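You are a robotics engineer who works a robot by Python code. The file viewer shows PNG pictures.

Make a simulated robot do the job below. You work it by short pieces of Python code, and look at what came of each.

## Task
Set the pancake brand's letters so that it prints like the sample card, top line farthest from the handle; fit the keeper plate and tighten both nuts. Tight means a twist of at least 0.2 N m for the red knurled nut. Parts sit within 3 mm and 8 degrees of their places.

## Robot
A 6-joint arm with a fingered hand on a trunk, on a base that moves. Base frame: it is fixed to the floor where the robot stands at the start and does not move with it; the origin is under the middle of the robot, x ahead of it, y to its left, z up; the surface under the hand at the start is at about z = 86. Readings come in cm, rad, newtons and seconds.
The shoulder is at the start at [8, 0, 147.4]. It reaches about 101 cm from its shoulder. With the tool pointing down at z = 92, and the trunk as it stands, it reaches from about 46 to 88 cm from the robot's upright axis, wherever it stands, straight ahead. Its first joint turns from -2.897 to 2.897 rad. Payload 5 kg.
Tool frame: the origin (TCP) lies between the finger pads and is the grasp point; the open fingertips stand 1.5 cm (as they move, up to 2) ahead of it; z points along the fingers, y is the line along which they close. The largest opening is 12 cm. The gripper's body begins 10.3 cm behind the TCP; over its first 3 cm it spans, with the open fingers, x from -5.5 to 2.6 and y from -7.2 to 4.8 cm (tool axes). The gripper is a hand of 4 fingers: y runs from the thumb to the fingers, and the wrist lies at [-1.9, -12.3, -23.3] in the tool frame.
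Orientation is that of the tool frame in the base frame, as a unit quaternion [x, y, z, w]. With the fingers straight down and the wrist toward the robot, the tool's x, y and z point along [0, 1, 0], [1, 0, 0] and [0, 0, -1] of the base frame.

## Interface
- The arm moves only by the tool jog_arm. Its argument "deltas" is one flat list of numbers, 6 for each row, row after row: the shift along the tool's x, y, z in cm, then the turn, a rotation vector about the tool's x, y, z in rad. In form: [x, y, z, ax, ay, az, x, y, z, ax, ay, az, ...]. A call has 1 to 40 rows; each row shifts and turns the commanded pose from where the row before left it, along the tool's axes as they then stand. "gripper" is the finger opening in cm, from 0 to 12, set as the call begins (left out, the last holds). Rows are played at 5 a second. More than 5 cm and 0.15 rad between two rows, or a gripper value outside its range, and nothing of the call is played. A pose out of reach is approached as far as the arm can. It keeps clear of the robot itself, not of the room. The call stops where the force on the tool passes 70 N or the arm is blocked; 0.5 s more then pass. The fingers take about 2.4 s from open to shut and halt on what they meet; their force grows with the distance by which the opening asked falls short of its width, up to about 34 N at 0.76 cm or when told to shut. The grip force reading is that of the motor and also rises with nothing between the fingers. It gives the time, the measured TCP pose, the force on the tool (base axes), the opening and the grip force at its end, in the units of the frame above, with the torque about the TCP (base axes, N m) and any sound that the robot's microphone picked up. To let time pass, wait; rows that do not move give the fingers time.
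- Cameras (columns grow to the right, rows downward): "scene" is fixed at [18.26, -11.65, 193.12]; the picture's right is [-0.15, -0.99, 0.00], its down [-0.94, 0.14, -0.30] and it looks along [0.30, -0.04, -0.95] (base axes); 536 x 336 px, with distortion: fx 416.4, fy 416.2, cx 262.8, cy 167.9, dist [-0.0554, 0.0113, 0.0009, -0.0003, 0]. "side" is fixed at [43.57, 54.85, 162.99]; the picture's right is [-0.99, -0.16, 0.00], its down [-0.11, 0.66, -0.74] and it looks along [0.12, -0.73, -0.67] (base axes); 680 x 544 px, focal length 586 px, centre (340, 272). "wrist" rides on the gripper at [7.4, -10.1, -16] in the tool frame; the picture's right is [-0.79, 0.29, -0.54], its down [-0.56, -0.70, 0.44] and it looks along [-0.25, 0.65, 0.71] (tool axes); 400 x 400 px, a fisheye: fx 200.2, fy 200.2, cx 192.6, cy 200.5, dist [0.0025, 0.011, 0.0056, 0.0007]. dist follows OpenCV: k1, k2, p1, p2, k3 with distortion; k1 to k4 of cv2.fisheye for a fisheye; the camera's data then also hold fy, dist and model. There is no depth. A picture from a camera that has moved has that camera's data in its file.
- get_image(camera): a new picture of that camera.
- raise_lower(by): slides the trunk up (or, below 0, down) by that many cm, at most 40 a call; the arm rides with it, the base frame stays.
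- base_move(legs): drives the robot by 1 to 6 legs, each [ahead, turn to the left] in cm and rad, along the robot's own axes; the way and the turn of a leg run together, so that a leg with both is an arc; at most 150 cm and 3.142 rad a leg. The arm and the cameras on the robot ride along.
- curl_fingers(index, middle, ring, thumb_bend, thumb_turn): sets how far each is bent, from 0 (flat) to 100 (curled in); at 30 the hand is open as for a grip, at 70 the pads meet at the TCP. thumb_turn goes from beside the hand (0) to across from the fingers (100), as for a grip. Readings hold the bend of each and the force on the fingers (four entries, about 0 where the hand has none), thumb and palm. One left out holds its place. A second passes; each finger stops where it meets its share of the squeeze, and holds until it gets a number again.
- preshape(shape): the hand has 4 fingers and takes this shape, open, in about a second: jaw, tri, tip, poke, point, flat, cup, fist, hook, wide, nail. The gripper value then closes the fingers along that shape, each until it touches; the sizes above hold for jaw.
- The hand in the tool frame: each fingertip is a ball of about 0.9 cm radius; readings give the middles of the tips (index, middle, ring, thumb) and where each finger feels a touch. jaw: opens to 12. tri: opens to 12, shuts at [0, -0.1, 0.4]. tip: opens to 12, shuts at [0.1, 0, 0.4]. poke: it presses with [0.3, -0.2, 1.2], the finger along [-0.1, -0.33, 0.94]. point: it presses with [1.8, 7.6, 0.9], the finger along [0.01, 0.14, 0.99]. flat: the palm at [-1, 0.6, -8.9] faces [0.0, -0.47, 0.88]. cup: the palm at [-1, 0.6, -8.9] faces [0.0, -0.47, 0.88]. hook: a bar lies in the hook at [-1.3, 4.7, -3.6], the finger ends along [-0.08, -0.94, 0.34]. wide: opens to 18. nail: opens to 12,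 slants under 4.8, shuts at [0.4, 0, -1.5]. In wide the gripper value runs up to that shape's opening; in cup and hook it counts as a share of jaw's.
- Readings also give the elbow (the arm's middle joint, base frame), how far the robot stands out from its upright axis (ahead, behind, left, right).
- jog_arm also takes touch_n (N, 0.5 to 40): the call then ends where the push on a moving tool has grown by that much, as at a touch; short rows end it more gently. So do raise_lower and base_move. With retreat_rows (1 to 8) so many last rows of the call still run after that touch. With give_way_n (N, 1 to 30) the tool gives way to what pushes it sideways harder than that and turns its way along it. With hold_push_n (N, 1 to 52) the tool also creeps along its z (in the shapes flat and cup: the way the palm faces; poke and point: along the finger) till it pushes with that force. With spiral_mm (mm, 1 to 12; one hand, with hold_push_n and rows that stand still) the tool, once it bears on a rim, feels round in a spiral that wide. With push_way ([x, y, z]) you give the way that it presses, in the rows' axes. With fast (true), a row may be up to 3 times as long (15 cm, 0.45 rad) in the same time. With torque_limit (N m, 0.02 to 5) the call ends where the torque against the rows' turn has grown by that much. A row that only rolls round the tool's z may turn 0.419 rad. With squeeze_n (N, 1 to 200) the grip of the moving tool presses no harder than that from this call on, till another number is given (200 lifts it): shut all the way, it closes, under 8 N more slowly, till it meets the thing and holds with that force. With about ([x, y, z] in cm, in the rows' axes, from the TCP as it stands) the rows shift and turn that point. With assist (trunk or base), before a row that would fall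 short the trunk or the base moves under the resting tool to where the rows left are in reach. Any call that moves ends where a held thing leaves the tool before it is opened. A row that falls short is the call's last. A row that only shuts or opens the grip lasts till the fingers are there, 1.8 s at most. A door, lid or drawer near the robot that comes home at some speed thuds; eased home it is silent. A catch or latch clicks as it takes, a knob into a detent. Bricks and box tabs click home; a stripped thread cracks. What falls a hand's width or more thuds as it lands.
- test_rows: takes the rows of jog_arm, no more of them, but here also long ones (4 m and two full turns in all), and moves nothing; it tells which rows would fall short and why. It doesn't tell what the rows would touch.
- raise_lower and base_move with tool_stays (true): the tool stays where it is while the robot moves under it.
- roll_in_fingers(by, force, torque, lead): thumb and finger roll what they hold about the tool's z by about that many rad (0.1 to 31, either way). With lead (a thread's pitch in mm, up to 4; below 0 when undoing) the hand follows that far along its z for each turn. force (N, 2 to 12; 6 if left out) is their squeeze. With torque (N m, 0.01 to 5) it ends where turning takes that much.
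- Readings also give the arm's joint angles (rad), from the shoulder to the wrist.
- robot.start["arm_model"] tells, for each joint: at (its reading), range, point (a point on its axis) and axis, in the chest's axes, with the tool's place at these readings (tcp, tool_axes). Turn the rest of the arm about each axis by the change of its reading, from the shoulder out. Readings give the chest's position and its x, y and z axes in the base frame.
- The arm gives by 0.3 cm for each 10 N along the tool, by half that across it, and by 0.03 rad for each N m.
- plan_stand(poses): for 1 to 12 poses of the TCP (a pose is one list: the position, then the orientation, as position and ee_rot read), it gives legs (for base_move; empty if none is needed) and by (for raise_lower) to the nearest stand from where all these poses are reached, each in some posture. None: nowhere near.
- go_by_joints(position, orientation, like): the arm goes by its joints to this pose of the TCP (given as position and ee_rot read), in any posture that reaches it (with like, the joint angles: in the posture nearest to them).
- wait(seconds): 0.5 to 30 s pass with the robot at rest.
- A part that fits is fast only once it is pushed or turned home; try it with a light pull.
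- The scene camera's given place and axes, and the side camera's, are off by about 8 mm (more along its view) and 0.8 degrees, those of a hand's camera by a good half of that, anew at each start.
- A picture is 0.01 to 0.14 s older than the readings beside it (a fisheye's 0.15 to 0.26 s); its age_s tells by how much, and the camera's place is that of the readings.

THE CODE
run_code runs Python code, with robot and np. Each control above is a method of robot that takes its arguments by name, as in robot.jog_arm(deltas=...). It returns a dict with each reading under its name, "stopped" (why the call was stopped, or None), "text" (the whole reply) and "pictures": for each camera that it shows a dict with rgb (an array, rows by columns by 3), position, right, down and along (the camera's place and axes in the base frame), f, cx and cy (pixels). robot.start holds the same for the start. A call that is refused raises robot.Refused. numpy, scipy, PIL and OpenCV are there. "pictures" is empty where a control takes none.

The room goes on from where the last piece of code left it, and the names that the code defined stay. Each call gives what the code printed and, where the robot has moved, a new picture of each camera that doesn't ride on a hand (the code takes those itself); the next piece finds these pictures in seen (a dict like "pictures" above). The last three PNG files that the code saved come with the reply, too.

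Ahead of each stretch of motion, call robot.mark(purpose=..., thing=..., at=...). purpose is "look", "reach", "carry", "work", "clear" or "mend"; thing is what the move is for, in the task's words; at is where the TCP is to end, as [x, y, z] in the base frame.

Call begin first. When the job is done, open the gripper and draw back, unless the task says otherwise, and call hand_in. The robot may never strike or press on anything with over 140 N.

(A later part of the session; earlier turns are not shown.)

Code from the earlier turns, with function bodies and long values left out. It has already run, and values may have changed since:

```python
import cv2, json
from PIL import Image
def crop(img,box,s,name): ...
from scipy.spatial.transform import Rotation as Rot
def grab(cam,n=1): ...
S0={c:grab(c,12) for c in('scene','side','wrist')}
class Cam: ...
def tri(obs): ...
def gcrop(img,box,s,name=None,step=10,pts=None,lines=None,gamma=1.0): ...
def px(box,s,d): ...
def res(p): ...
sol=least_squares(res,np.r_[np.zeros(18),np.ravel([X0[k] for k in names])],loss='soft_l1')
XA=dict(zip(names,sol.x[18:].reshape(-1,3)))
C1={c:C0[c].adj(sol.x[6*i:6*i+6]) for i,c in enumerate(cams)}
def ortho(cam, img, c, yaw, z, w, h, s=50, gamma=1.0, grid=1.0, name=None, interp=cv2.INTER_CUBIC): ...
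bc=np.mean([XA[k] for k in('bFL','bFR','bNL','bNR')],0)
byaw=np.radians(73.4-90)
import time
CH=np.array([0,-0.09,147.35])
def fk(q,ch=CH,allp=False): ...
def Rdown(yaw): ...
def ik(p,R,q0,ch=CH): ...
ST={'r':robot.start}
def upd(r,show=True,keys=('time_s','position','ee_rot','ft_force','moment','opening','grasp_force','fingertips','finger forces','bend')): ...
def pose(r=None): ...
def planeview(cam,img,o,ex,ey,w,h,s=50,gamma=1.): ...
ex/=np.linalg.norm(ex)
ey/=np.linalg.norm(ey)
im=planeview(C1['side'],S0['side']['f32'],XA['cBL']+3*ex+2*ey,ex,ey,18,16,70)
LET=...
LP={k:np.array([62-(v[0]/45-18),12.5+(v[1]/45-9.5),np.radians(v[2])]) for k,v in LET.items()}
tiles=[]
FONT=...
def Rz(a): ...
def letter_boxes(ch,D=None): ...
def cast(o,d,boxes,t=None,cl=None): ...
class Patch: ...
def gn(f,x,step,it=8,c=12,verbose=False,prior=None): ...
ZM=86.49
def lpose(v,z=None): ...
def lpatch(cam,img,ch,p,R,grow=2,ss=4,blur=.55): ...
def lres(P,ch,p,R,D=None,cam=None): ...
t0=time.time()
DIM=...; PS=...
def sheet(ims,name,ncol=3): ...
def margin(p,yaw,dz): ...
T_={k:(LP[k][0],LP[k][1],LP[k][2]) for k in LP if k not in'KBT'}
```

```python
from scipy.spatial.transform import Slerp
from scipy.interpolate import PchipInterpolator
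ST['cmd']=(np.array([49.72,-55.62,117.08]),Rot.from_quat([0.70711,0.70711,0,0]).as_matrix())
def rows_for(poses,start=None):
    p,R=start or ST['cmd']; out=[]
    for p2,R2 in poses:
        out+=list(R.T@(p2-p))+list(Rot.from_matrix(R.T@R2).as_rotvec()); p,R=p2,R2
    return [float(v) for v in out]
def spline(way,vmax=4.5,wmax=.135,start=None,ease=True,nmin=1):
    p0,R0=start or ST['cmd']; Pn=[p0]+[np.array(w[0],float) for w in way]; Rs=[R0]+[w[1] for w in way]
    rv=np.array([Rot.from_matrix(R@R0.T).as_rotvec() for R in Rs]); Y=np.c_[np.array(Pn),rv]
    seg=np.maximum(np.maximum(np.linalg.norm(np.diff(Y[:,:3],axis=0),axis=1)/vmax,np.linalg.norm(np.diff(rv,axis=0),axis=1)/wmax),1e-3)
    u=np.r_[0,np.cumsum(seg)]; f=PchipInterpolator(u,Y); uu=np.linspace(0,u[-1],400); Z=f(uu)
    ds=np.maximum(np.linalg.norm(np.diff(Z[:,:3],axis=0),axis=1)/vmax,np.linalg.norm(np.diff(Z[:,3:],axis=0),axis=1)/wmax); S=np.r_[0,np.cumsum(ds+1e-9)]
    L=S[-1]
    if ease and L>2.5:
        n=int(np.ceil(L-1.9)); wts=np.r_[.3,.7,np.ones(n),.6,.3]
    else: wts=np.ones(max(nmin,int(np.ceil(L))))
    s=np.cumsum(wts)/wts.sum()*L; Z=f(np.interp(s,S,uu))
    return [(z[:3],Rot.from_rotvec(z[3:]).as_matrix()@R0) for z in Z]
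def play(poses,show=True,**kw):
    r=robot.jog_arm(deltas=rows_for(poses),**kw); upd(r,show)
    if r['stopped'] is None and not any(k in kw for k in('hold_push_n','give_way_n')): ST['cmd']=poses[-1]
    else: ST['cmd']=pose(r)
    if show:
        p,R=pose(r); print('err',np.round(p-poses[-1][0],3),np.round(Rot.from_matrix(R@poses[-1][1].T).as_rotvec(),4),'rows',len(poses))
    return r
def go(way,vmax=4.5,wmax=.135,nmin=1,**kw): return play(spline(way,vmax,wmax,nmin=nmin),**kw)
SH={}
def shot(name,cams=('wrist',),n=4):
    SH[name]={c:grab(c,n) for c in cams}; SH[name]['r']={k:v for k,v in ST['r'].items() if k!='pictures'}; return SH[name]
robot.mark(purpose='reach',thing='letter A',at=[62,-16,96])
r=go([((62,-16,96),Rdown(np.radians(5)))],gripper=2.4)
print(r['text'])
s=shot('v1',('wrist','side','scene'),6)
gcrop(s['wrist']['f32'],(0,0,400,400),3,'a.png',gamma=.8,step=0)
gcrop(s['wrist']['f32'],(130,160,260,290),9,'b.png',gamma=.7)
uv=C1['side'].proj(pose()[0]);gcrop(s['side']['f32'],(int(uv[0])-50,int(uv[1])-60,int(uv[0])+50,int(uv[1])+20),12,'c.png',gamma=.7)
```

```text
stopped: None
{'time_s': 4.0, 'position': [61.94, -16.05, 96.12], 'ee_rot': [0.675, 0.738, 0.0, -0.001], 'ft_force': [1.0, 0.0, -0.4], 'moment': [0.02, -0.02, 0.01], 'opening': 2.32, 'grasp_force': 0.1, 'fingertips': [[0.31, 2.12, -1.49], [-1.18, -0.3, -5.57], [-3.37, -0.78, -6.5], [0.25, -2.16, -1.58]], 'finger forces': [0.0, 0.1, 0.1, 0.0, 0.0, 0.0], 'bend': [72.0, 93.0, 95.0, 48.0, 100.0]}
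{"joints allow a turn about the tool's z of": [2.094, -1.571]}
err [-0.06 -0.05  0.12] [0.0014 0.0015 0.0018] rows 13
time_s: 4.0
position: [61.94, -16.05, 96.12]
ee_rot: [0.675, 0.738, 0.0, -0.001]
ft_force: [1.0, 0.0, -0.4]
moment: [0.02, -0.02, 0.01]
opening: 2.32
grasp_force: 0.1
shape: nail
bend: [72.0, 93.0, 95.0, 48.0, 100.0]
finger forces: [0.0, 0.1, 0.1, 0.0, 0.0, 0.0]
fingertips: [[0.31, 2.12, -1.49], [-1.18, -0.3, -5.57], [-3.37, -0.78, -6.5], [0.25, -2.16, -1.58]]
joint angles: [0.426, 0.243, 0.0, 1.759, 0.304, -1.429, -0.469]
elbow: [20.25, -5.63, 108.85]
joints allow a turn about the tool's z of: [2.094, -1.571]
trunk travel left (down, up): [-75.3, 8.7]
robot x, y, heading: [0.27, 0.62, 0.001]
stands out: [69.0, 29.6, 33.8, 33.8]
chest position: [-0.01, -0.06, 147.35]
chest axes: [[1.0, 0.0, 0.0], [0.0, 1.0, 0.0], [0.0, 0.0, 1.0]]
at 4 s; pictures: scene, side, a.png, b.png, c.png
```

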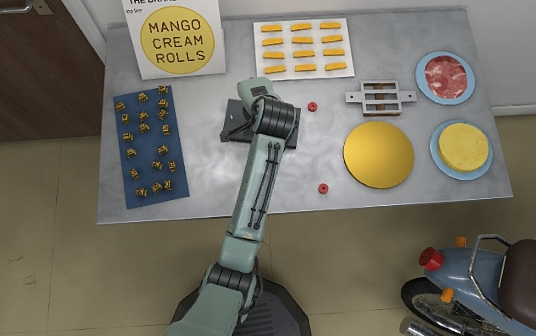

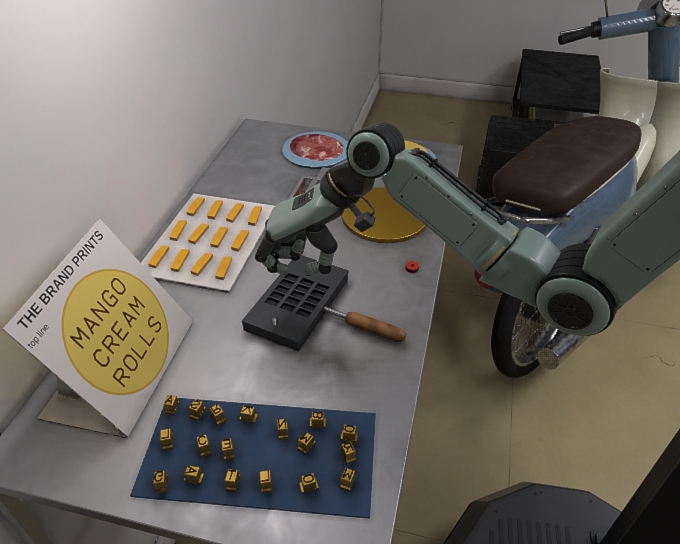

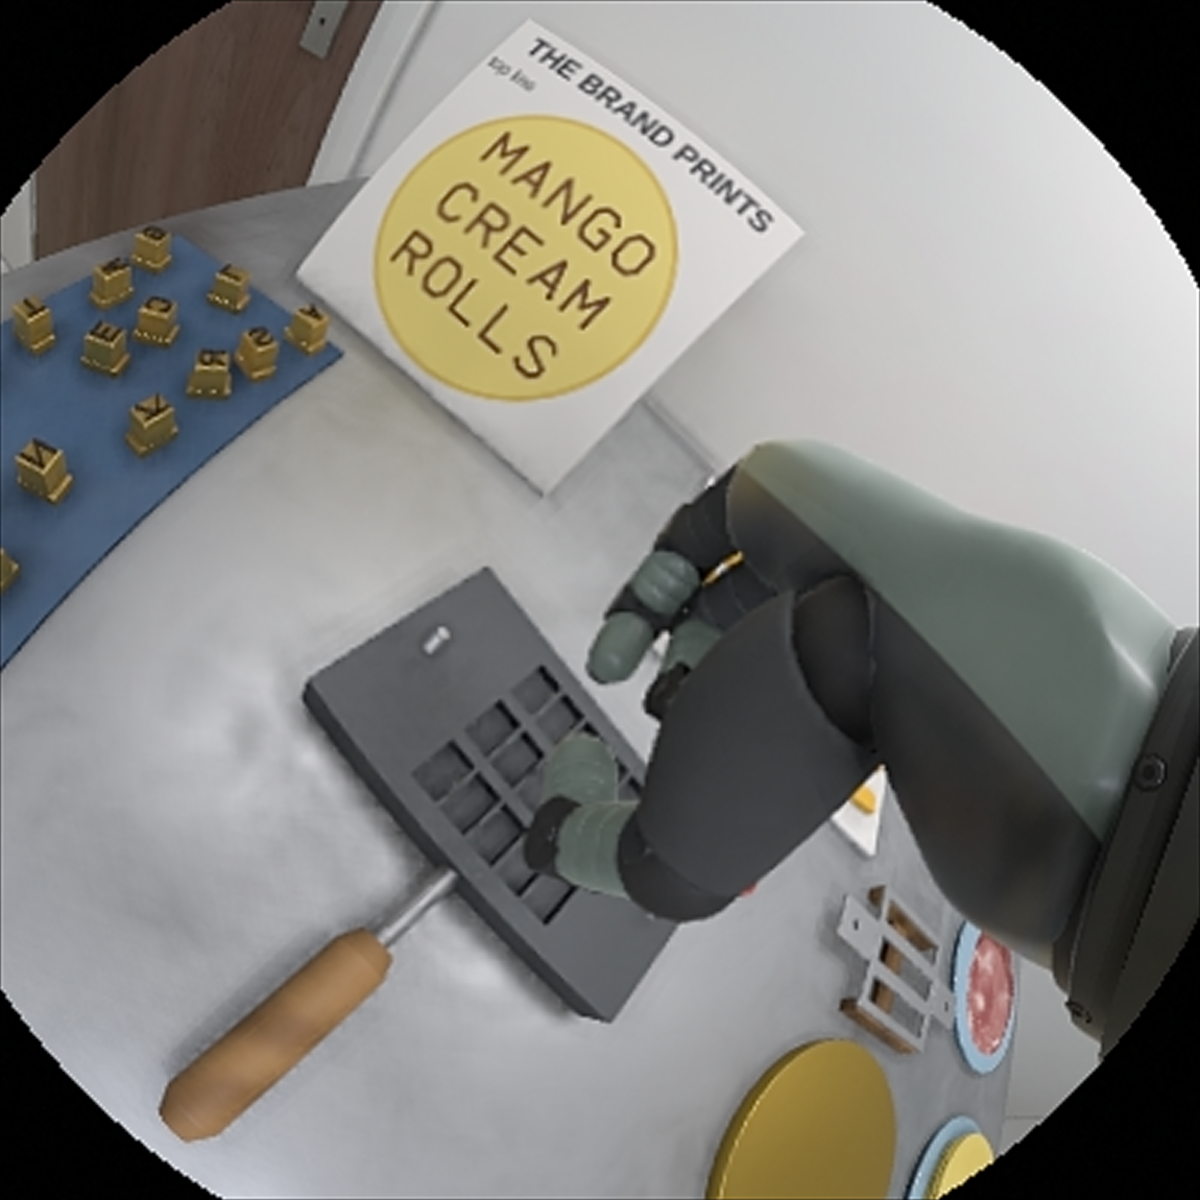

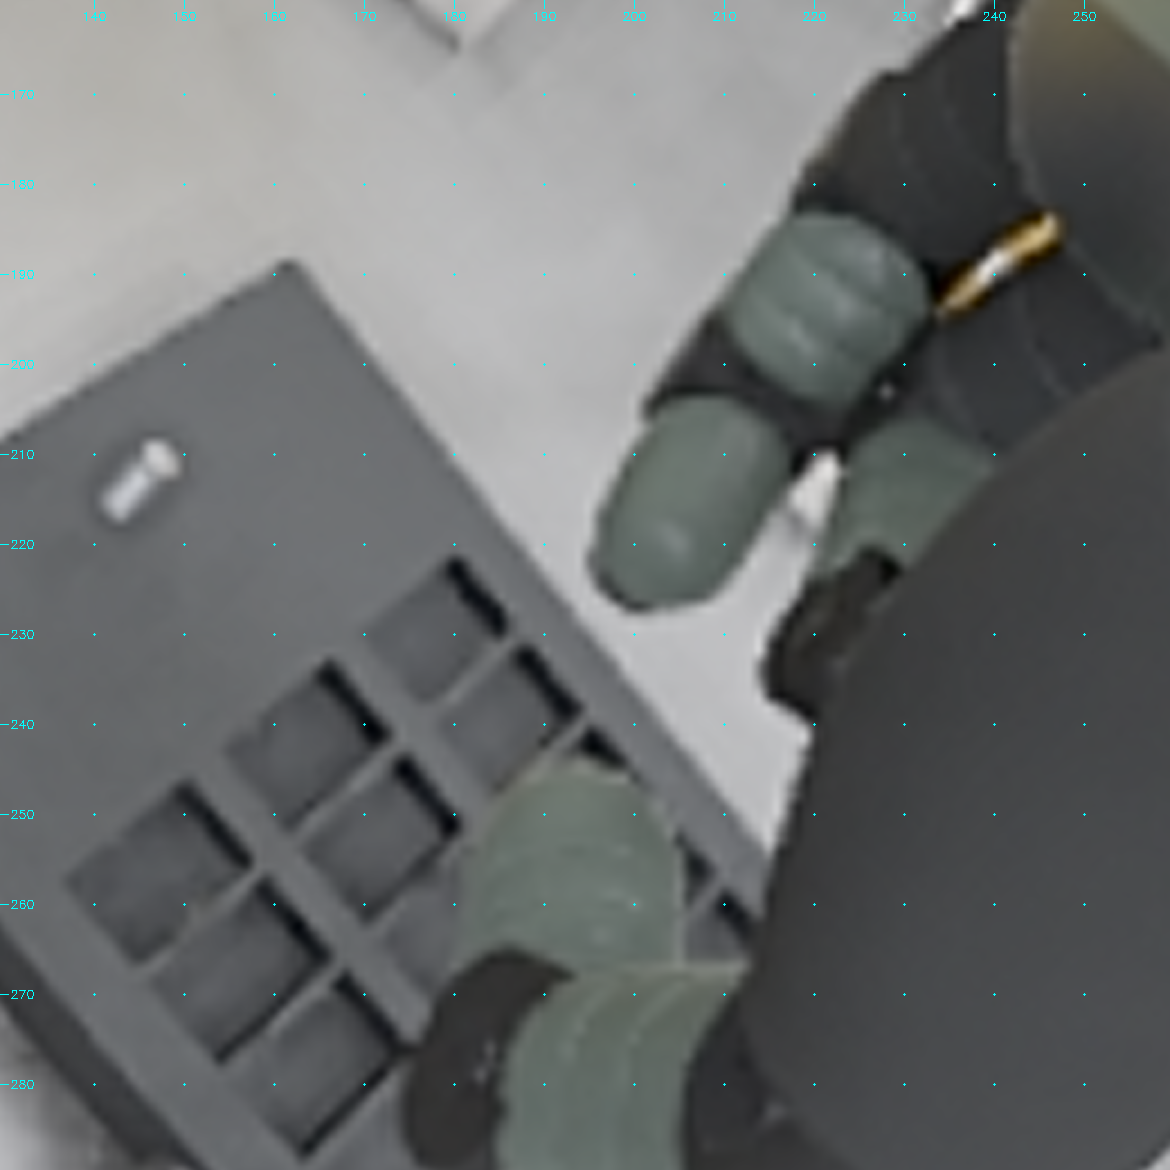

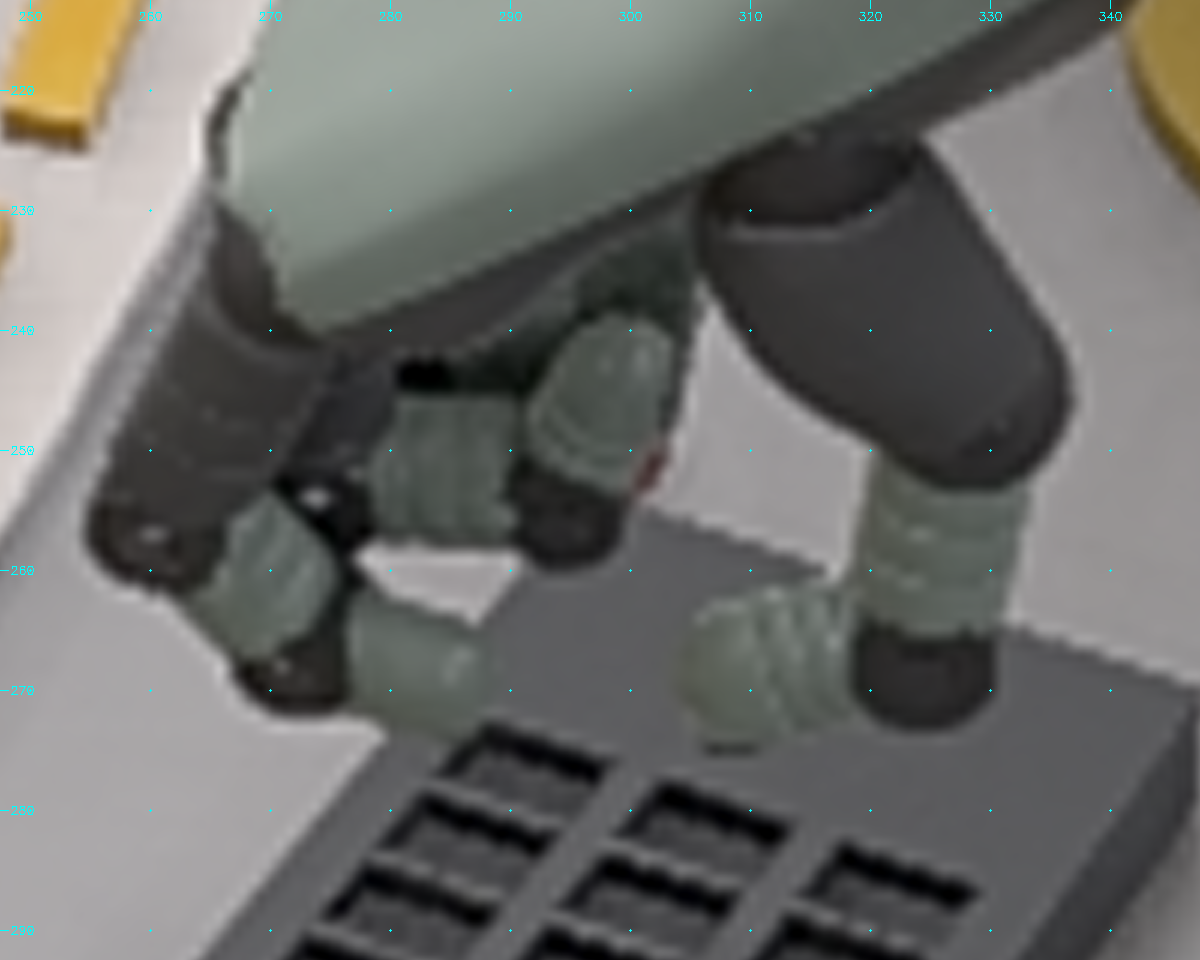

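```python
BD=dict(px=1.8,py=3.2,pw=1.55,pl=2.5,pd=.5,W=20.,L=11.1,T=2.2,sx=8.2,sh=1.8,sr=.25)
# brand frame: origin in the middle of the top face, y = up (away from handle), x = right
def cast_brand(o,d,D=None):
    D=D or BD
    t,cl=cast(o,d,[((0,0,-D['T']/2),(D['W']/2,D['L']/2,D['T']/2),0,(11,12,13,14,10,0))])
    idx=np.nonzero(cl==10)[0]; dd=d[idx]; X=o[:2]+dd[:,:2]*t[idx,None]
    cx=np.clip(np.round(X[:,0]/D['px']),-2,2)*D['px']; cy=np.clip(np.round(X[:,1]/D['py']),-1,1)*D['py']
    a=X[:,0]-cx;b=X[:,1]-cy; ins=(np.abs(a)<D['pw']/2)&(np.abs(b)<D['pl']/2)
    idx=idx[ins];dd=dd[ins];a=a[ins];b=b[ins]
    tt=np.stack([(np.sign(dd[:,0])*D['pw']/2-a)/(dd[:,0]+1e-12),(np.sign(dd[:,1])*D['pl']/2-b)/(dd[:,1]+1e-12),-D['pd']/dd[:,2]],1)
    k=tt.argmin(1); t[idx]+=tt.min(1); cl[idx]=np.where(k==2,15,np.where(k==0,16+(dd[:,0]>0),18+(dd[:,1]>0)))
    for sx in(-1,1):
        t,cl=cast(o,d,[((sx*D['sx'],0,D['sh']/2),(D['sr']*.85,D['sr']*.85,D['sh']/2),a_,(20,)*6) for a_ in(0,np.pi/4)],t,cl)
    return t,cl
BP=np.r_[bc,byaw]
def bpose(v): return np.array(v[:3]),Rz(v[3]-np.pi/2)
def polymask(P,polys):
    m=np.zeros((P.h,P.w),np.uint8)
    for q in polys: cv2.fillPoly(m,[np.round((np.array(q)-P.box[:2])*16).astype(np.int32)],1,shift=4)
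    return m>0
def bpatch(cam,img,v,excl=(),ext=(5.2,5.15),ss=3,blur=.55):
    p,R=bpose(v); e=np.linspace(-1,1,12); o=np.ones(12)
    c=np.r_[np.c_[e,-o],np.c_[o,e],np.c_[-e,o],np.c_[-o,-e]]*ext; uv=cam.proj(np.c_[c,np.zeros(len(c))]@R.T+p)
    P=Patch(cam,img,np.r_[uv.min(0)-3,uv.max(0)+4],ss,blur); P.mask=polymask(P,[uv])
    for q in excl: P.mask&=~polymask(P,[q])
    yy,xx=np.mgrid[0:P.h,0:P.w]; P.grad=np.stack([xx/P.w-.5,yy/P.h-.5,(xx/P.w-.5)**2,(yy/P.h-.5)**2,(xx/P.w-.5)*(yy/P.h-.5)],-1).astype(np.float32)
    return P
def bres(P,v,D=None,cam=None):
    o,d=P.rays(*bpose(v),cam); t,cl=cast_brand(o,d,D); A=P.cover(cl,[10,15,16,17,18,19])
    return P.solve(np.concatenate([A,P.grad*(A[...,:1]+A[...,1:2])],-1).astype(float)).ravel()
w1=SH['v1']['wrist']; cw1=Cam(w1).adj(sol.x[12:18])
hand1=[(196,240),(184,244),(178,254),(178,264),(172,276),(171,288),(178,295),(205,302),(230,310),(300,300),(300,150),(215,170),(192,220),(196,230),(212,232)]
Pw=bpatch(cw1,w1['f32'],BP,[hand1]); Ps=bpatch(C1['side'],S0['side']['f32'],BP); 
out=[]
for P in(Pw,Ps):
    keys=['pw','pl','pd']
    x,e,sd=gn(lambda x:bres(P,x[:4],{**BD,**dict(zip(keys,x[4:]))}),np.r_[BP,1.55,2.5,.5],[.04,.04,.04,.005,.04,.04,.04],it=15,c=6)
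    print(np.round(x,3),np.degrees(x[3]),e,np.round(sd,3)); out.append(P.show(5))
sheet(out,'a.png',1)
```

```text
[ 62.726 -18.656  88.889  -0.293   1.535   2.53    0.788] -16.775203029832888 4.23883212137069 [0.004 0.003 0.007 0.001 0.004 0.006 0.01 ]
[ 63.023 -18.544  88.685  -0.291   1.444   2.451   0.63 ] -16.669468173829586 2.964140808398263 [0.003 0.008 0.008 0.    0.004 0.004 0.007]
at 4 s; pictures: a.png
```

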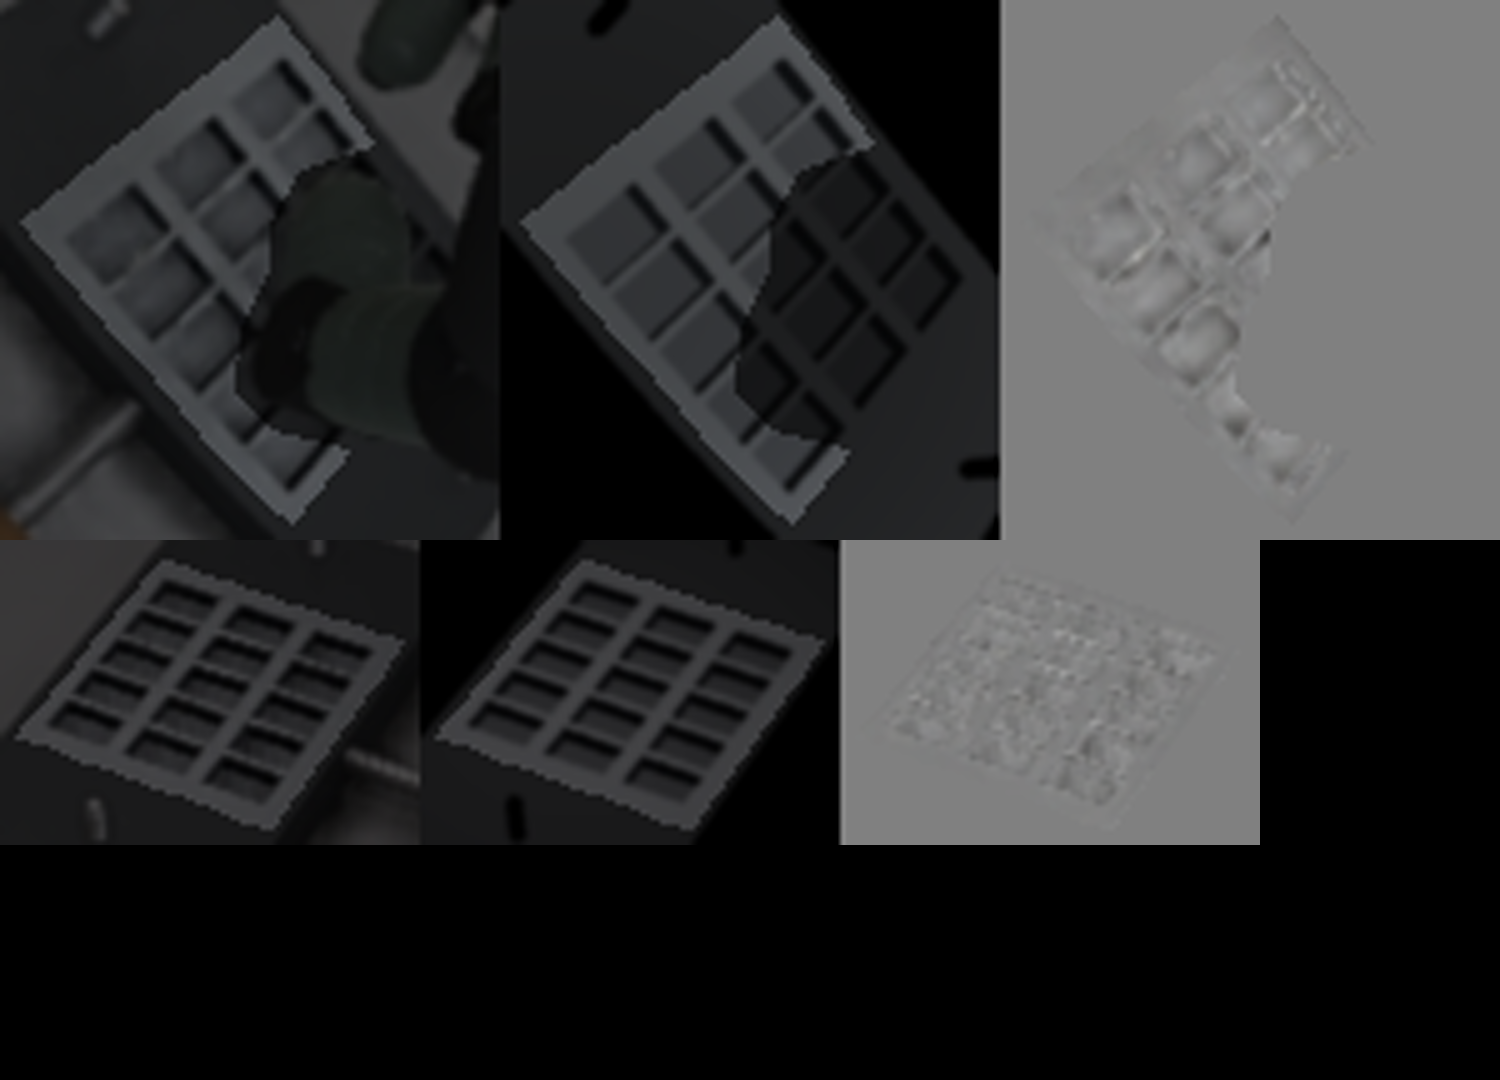

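```python
robot.mark(purpose='reach',thing='letter L',at=[59.9,17.0,88.7])
upd(robot.preshape(shape='tip'),False)
r=go([((LP['L1'][0],LP['L1'][1],93),Rdown(LP['L1'][2]))],gripper=3.0)
print(r['joint angles'])
s=shot('v2',('wrist','side'),6)
gcrop(s['wrist']['f32'],(0,0,400,400),3,'a.png',gamma=.8,step=0)
gcrop(s['wrist']['f32'],(110,170,240,300),9,'b.png',gamma=.7)
```

```text
stopped: None
{'time_s': 8.4, 'position': [59.82, 16.98, 92.8], 'ee_rot': [0.989, 0.151, 0.0, 0.0], 'ft_force': [-0.1, 0.1, -0.2], 'moment': [0.01, 0.03, 0.03], 'opening': 2.91, 'grasp_force': 0.1, 'fingertips': [[0.21, 2.46, 0.49], [-1.07, -0.37, -5.61], [-3.37, -0.78, -6.5], [0.01, -2.5, 0.41]], 'finger forces': [0.1, 0.0, 0.0, 0.0, 0.1, 0.0], 'bend': [59.0, 93.0, 95.0, 60.0, 100.0]}
{"joints allow a turn about the tool's z of": [0.175, -3.665]}
err [-0.063 -0.02  -0.2  ] [0.     0.     0.0006] rows 13
[-0.546, 0.424, 0.0, 1.384, -0.667, -1.906, 1.618]
at 8 s; pictures: scene, side, a.png, b.png
```

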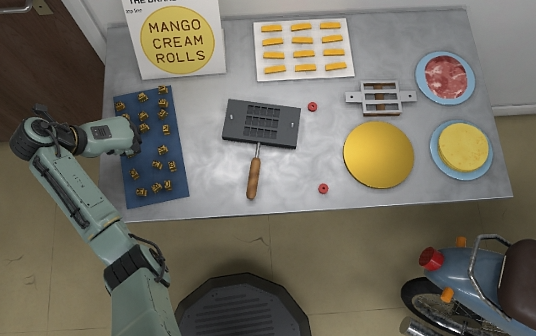

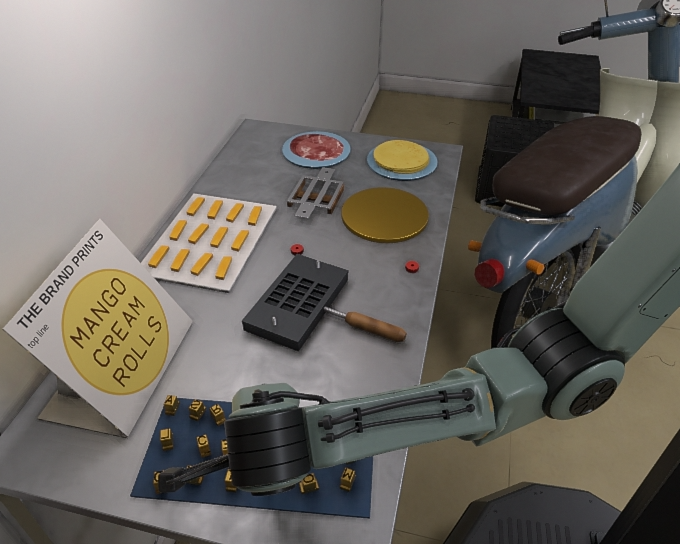

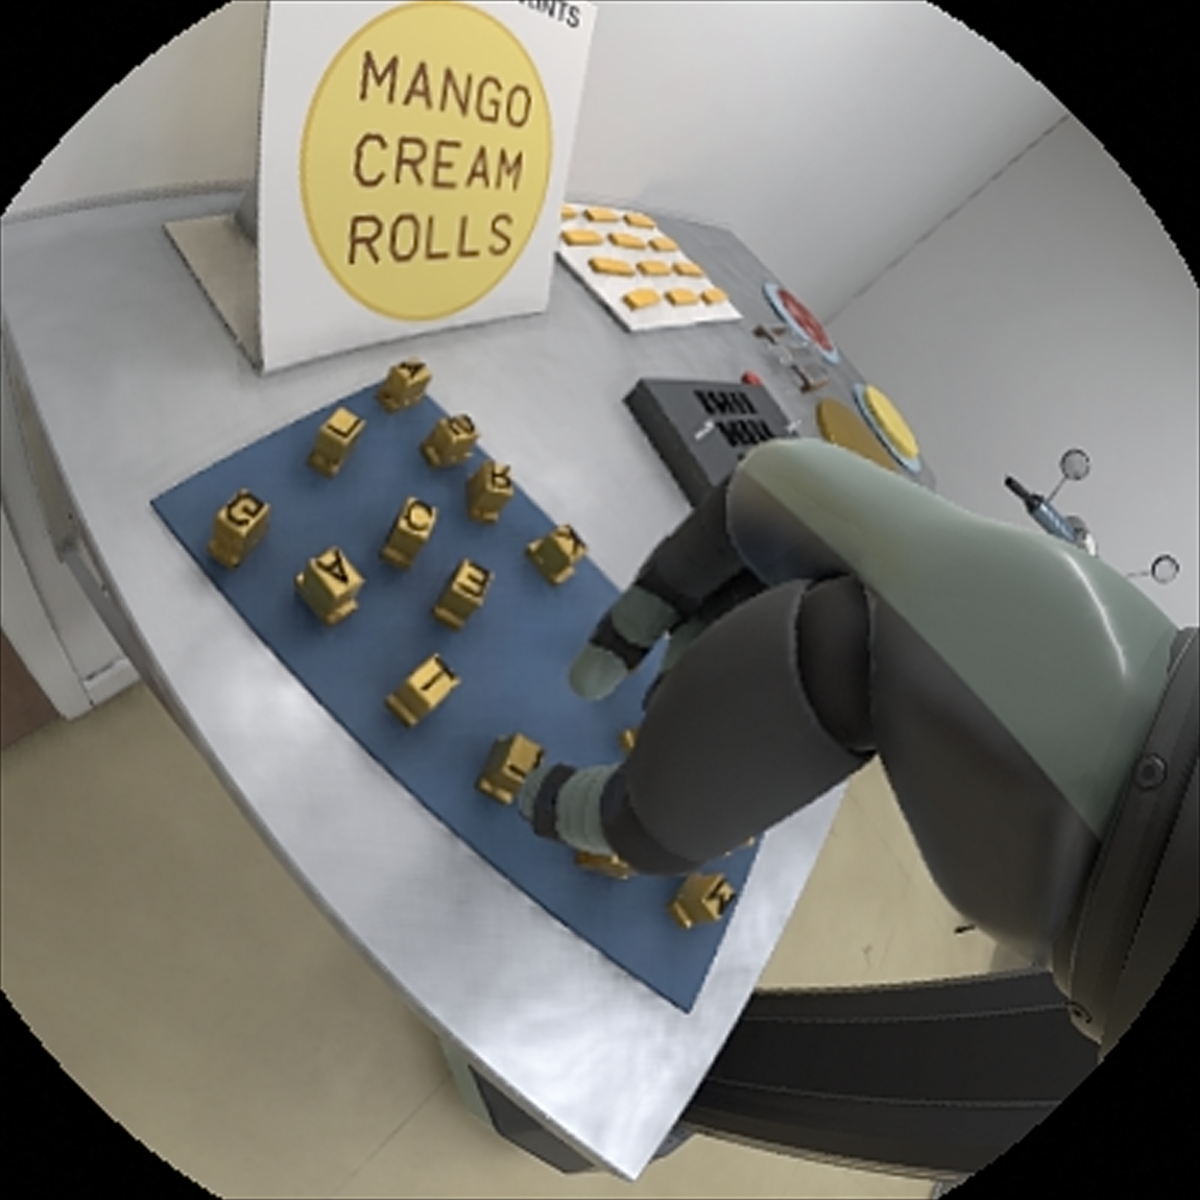

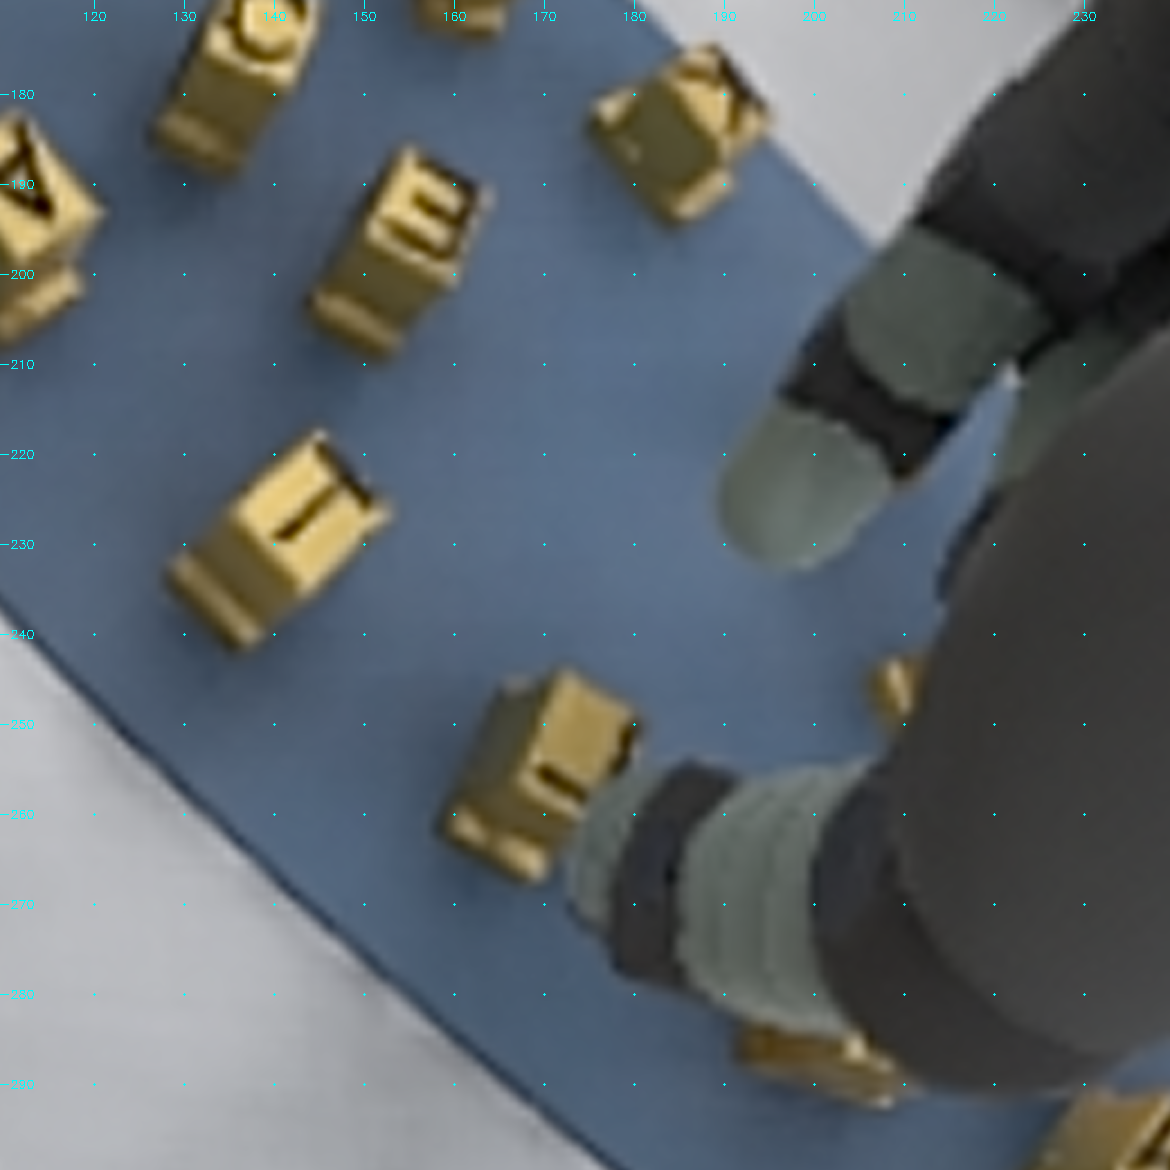

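```python
SH['v0']={'wrist':S0['wrist'],'r':{k:v for k,v in robot.start.items() if k!='pictures'}}
for n in('v0','v1','v2'):
    p,R=pose(SH[n]['r']); c=Cam(SH[n]['wrist']); print(n,np.round(R.T@(c.pos-p),3),np.round(Rot.from_matrix(R.T@c.R).as_rotvec(),4))
gcrop(SH['v1']['wrist']['f32'],(0,0,280,240),5.5,'a.png',gamma=.8)
gcrop(SH['v2']['wrist']['f32'],(40,60,280,350),5,'b.png',gamma=.8)
gcrop(SH['v1']['wrist']['f32'],(170,260,340,360),8,'c.png',gamma=.8)
```

```text
v0 [  7.207 -10.063 -16.016] [-0.6065  0.8401  2.4537]
v1 [  7.411 -10.114 -15.975] [-0.6125  0.838   2.4527]
v2 [  7.476 -10.037 -16.01 ] [-0.6094  0.837   2.4528]
at 8 s; pictures: a.png, b.png, c.png
```

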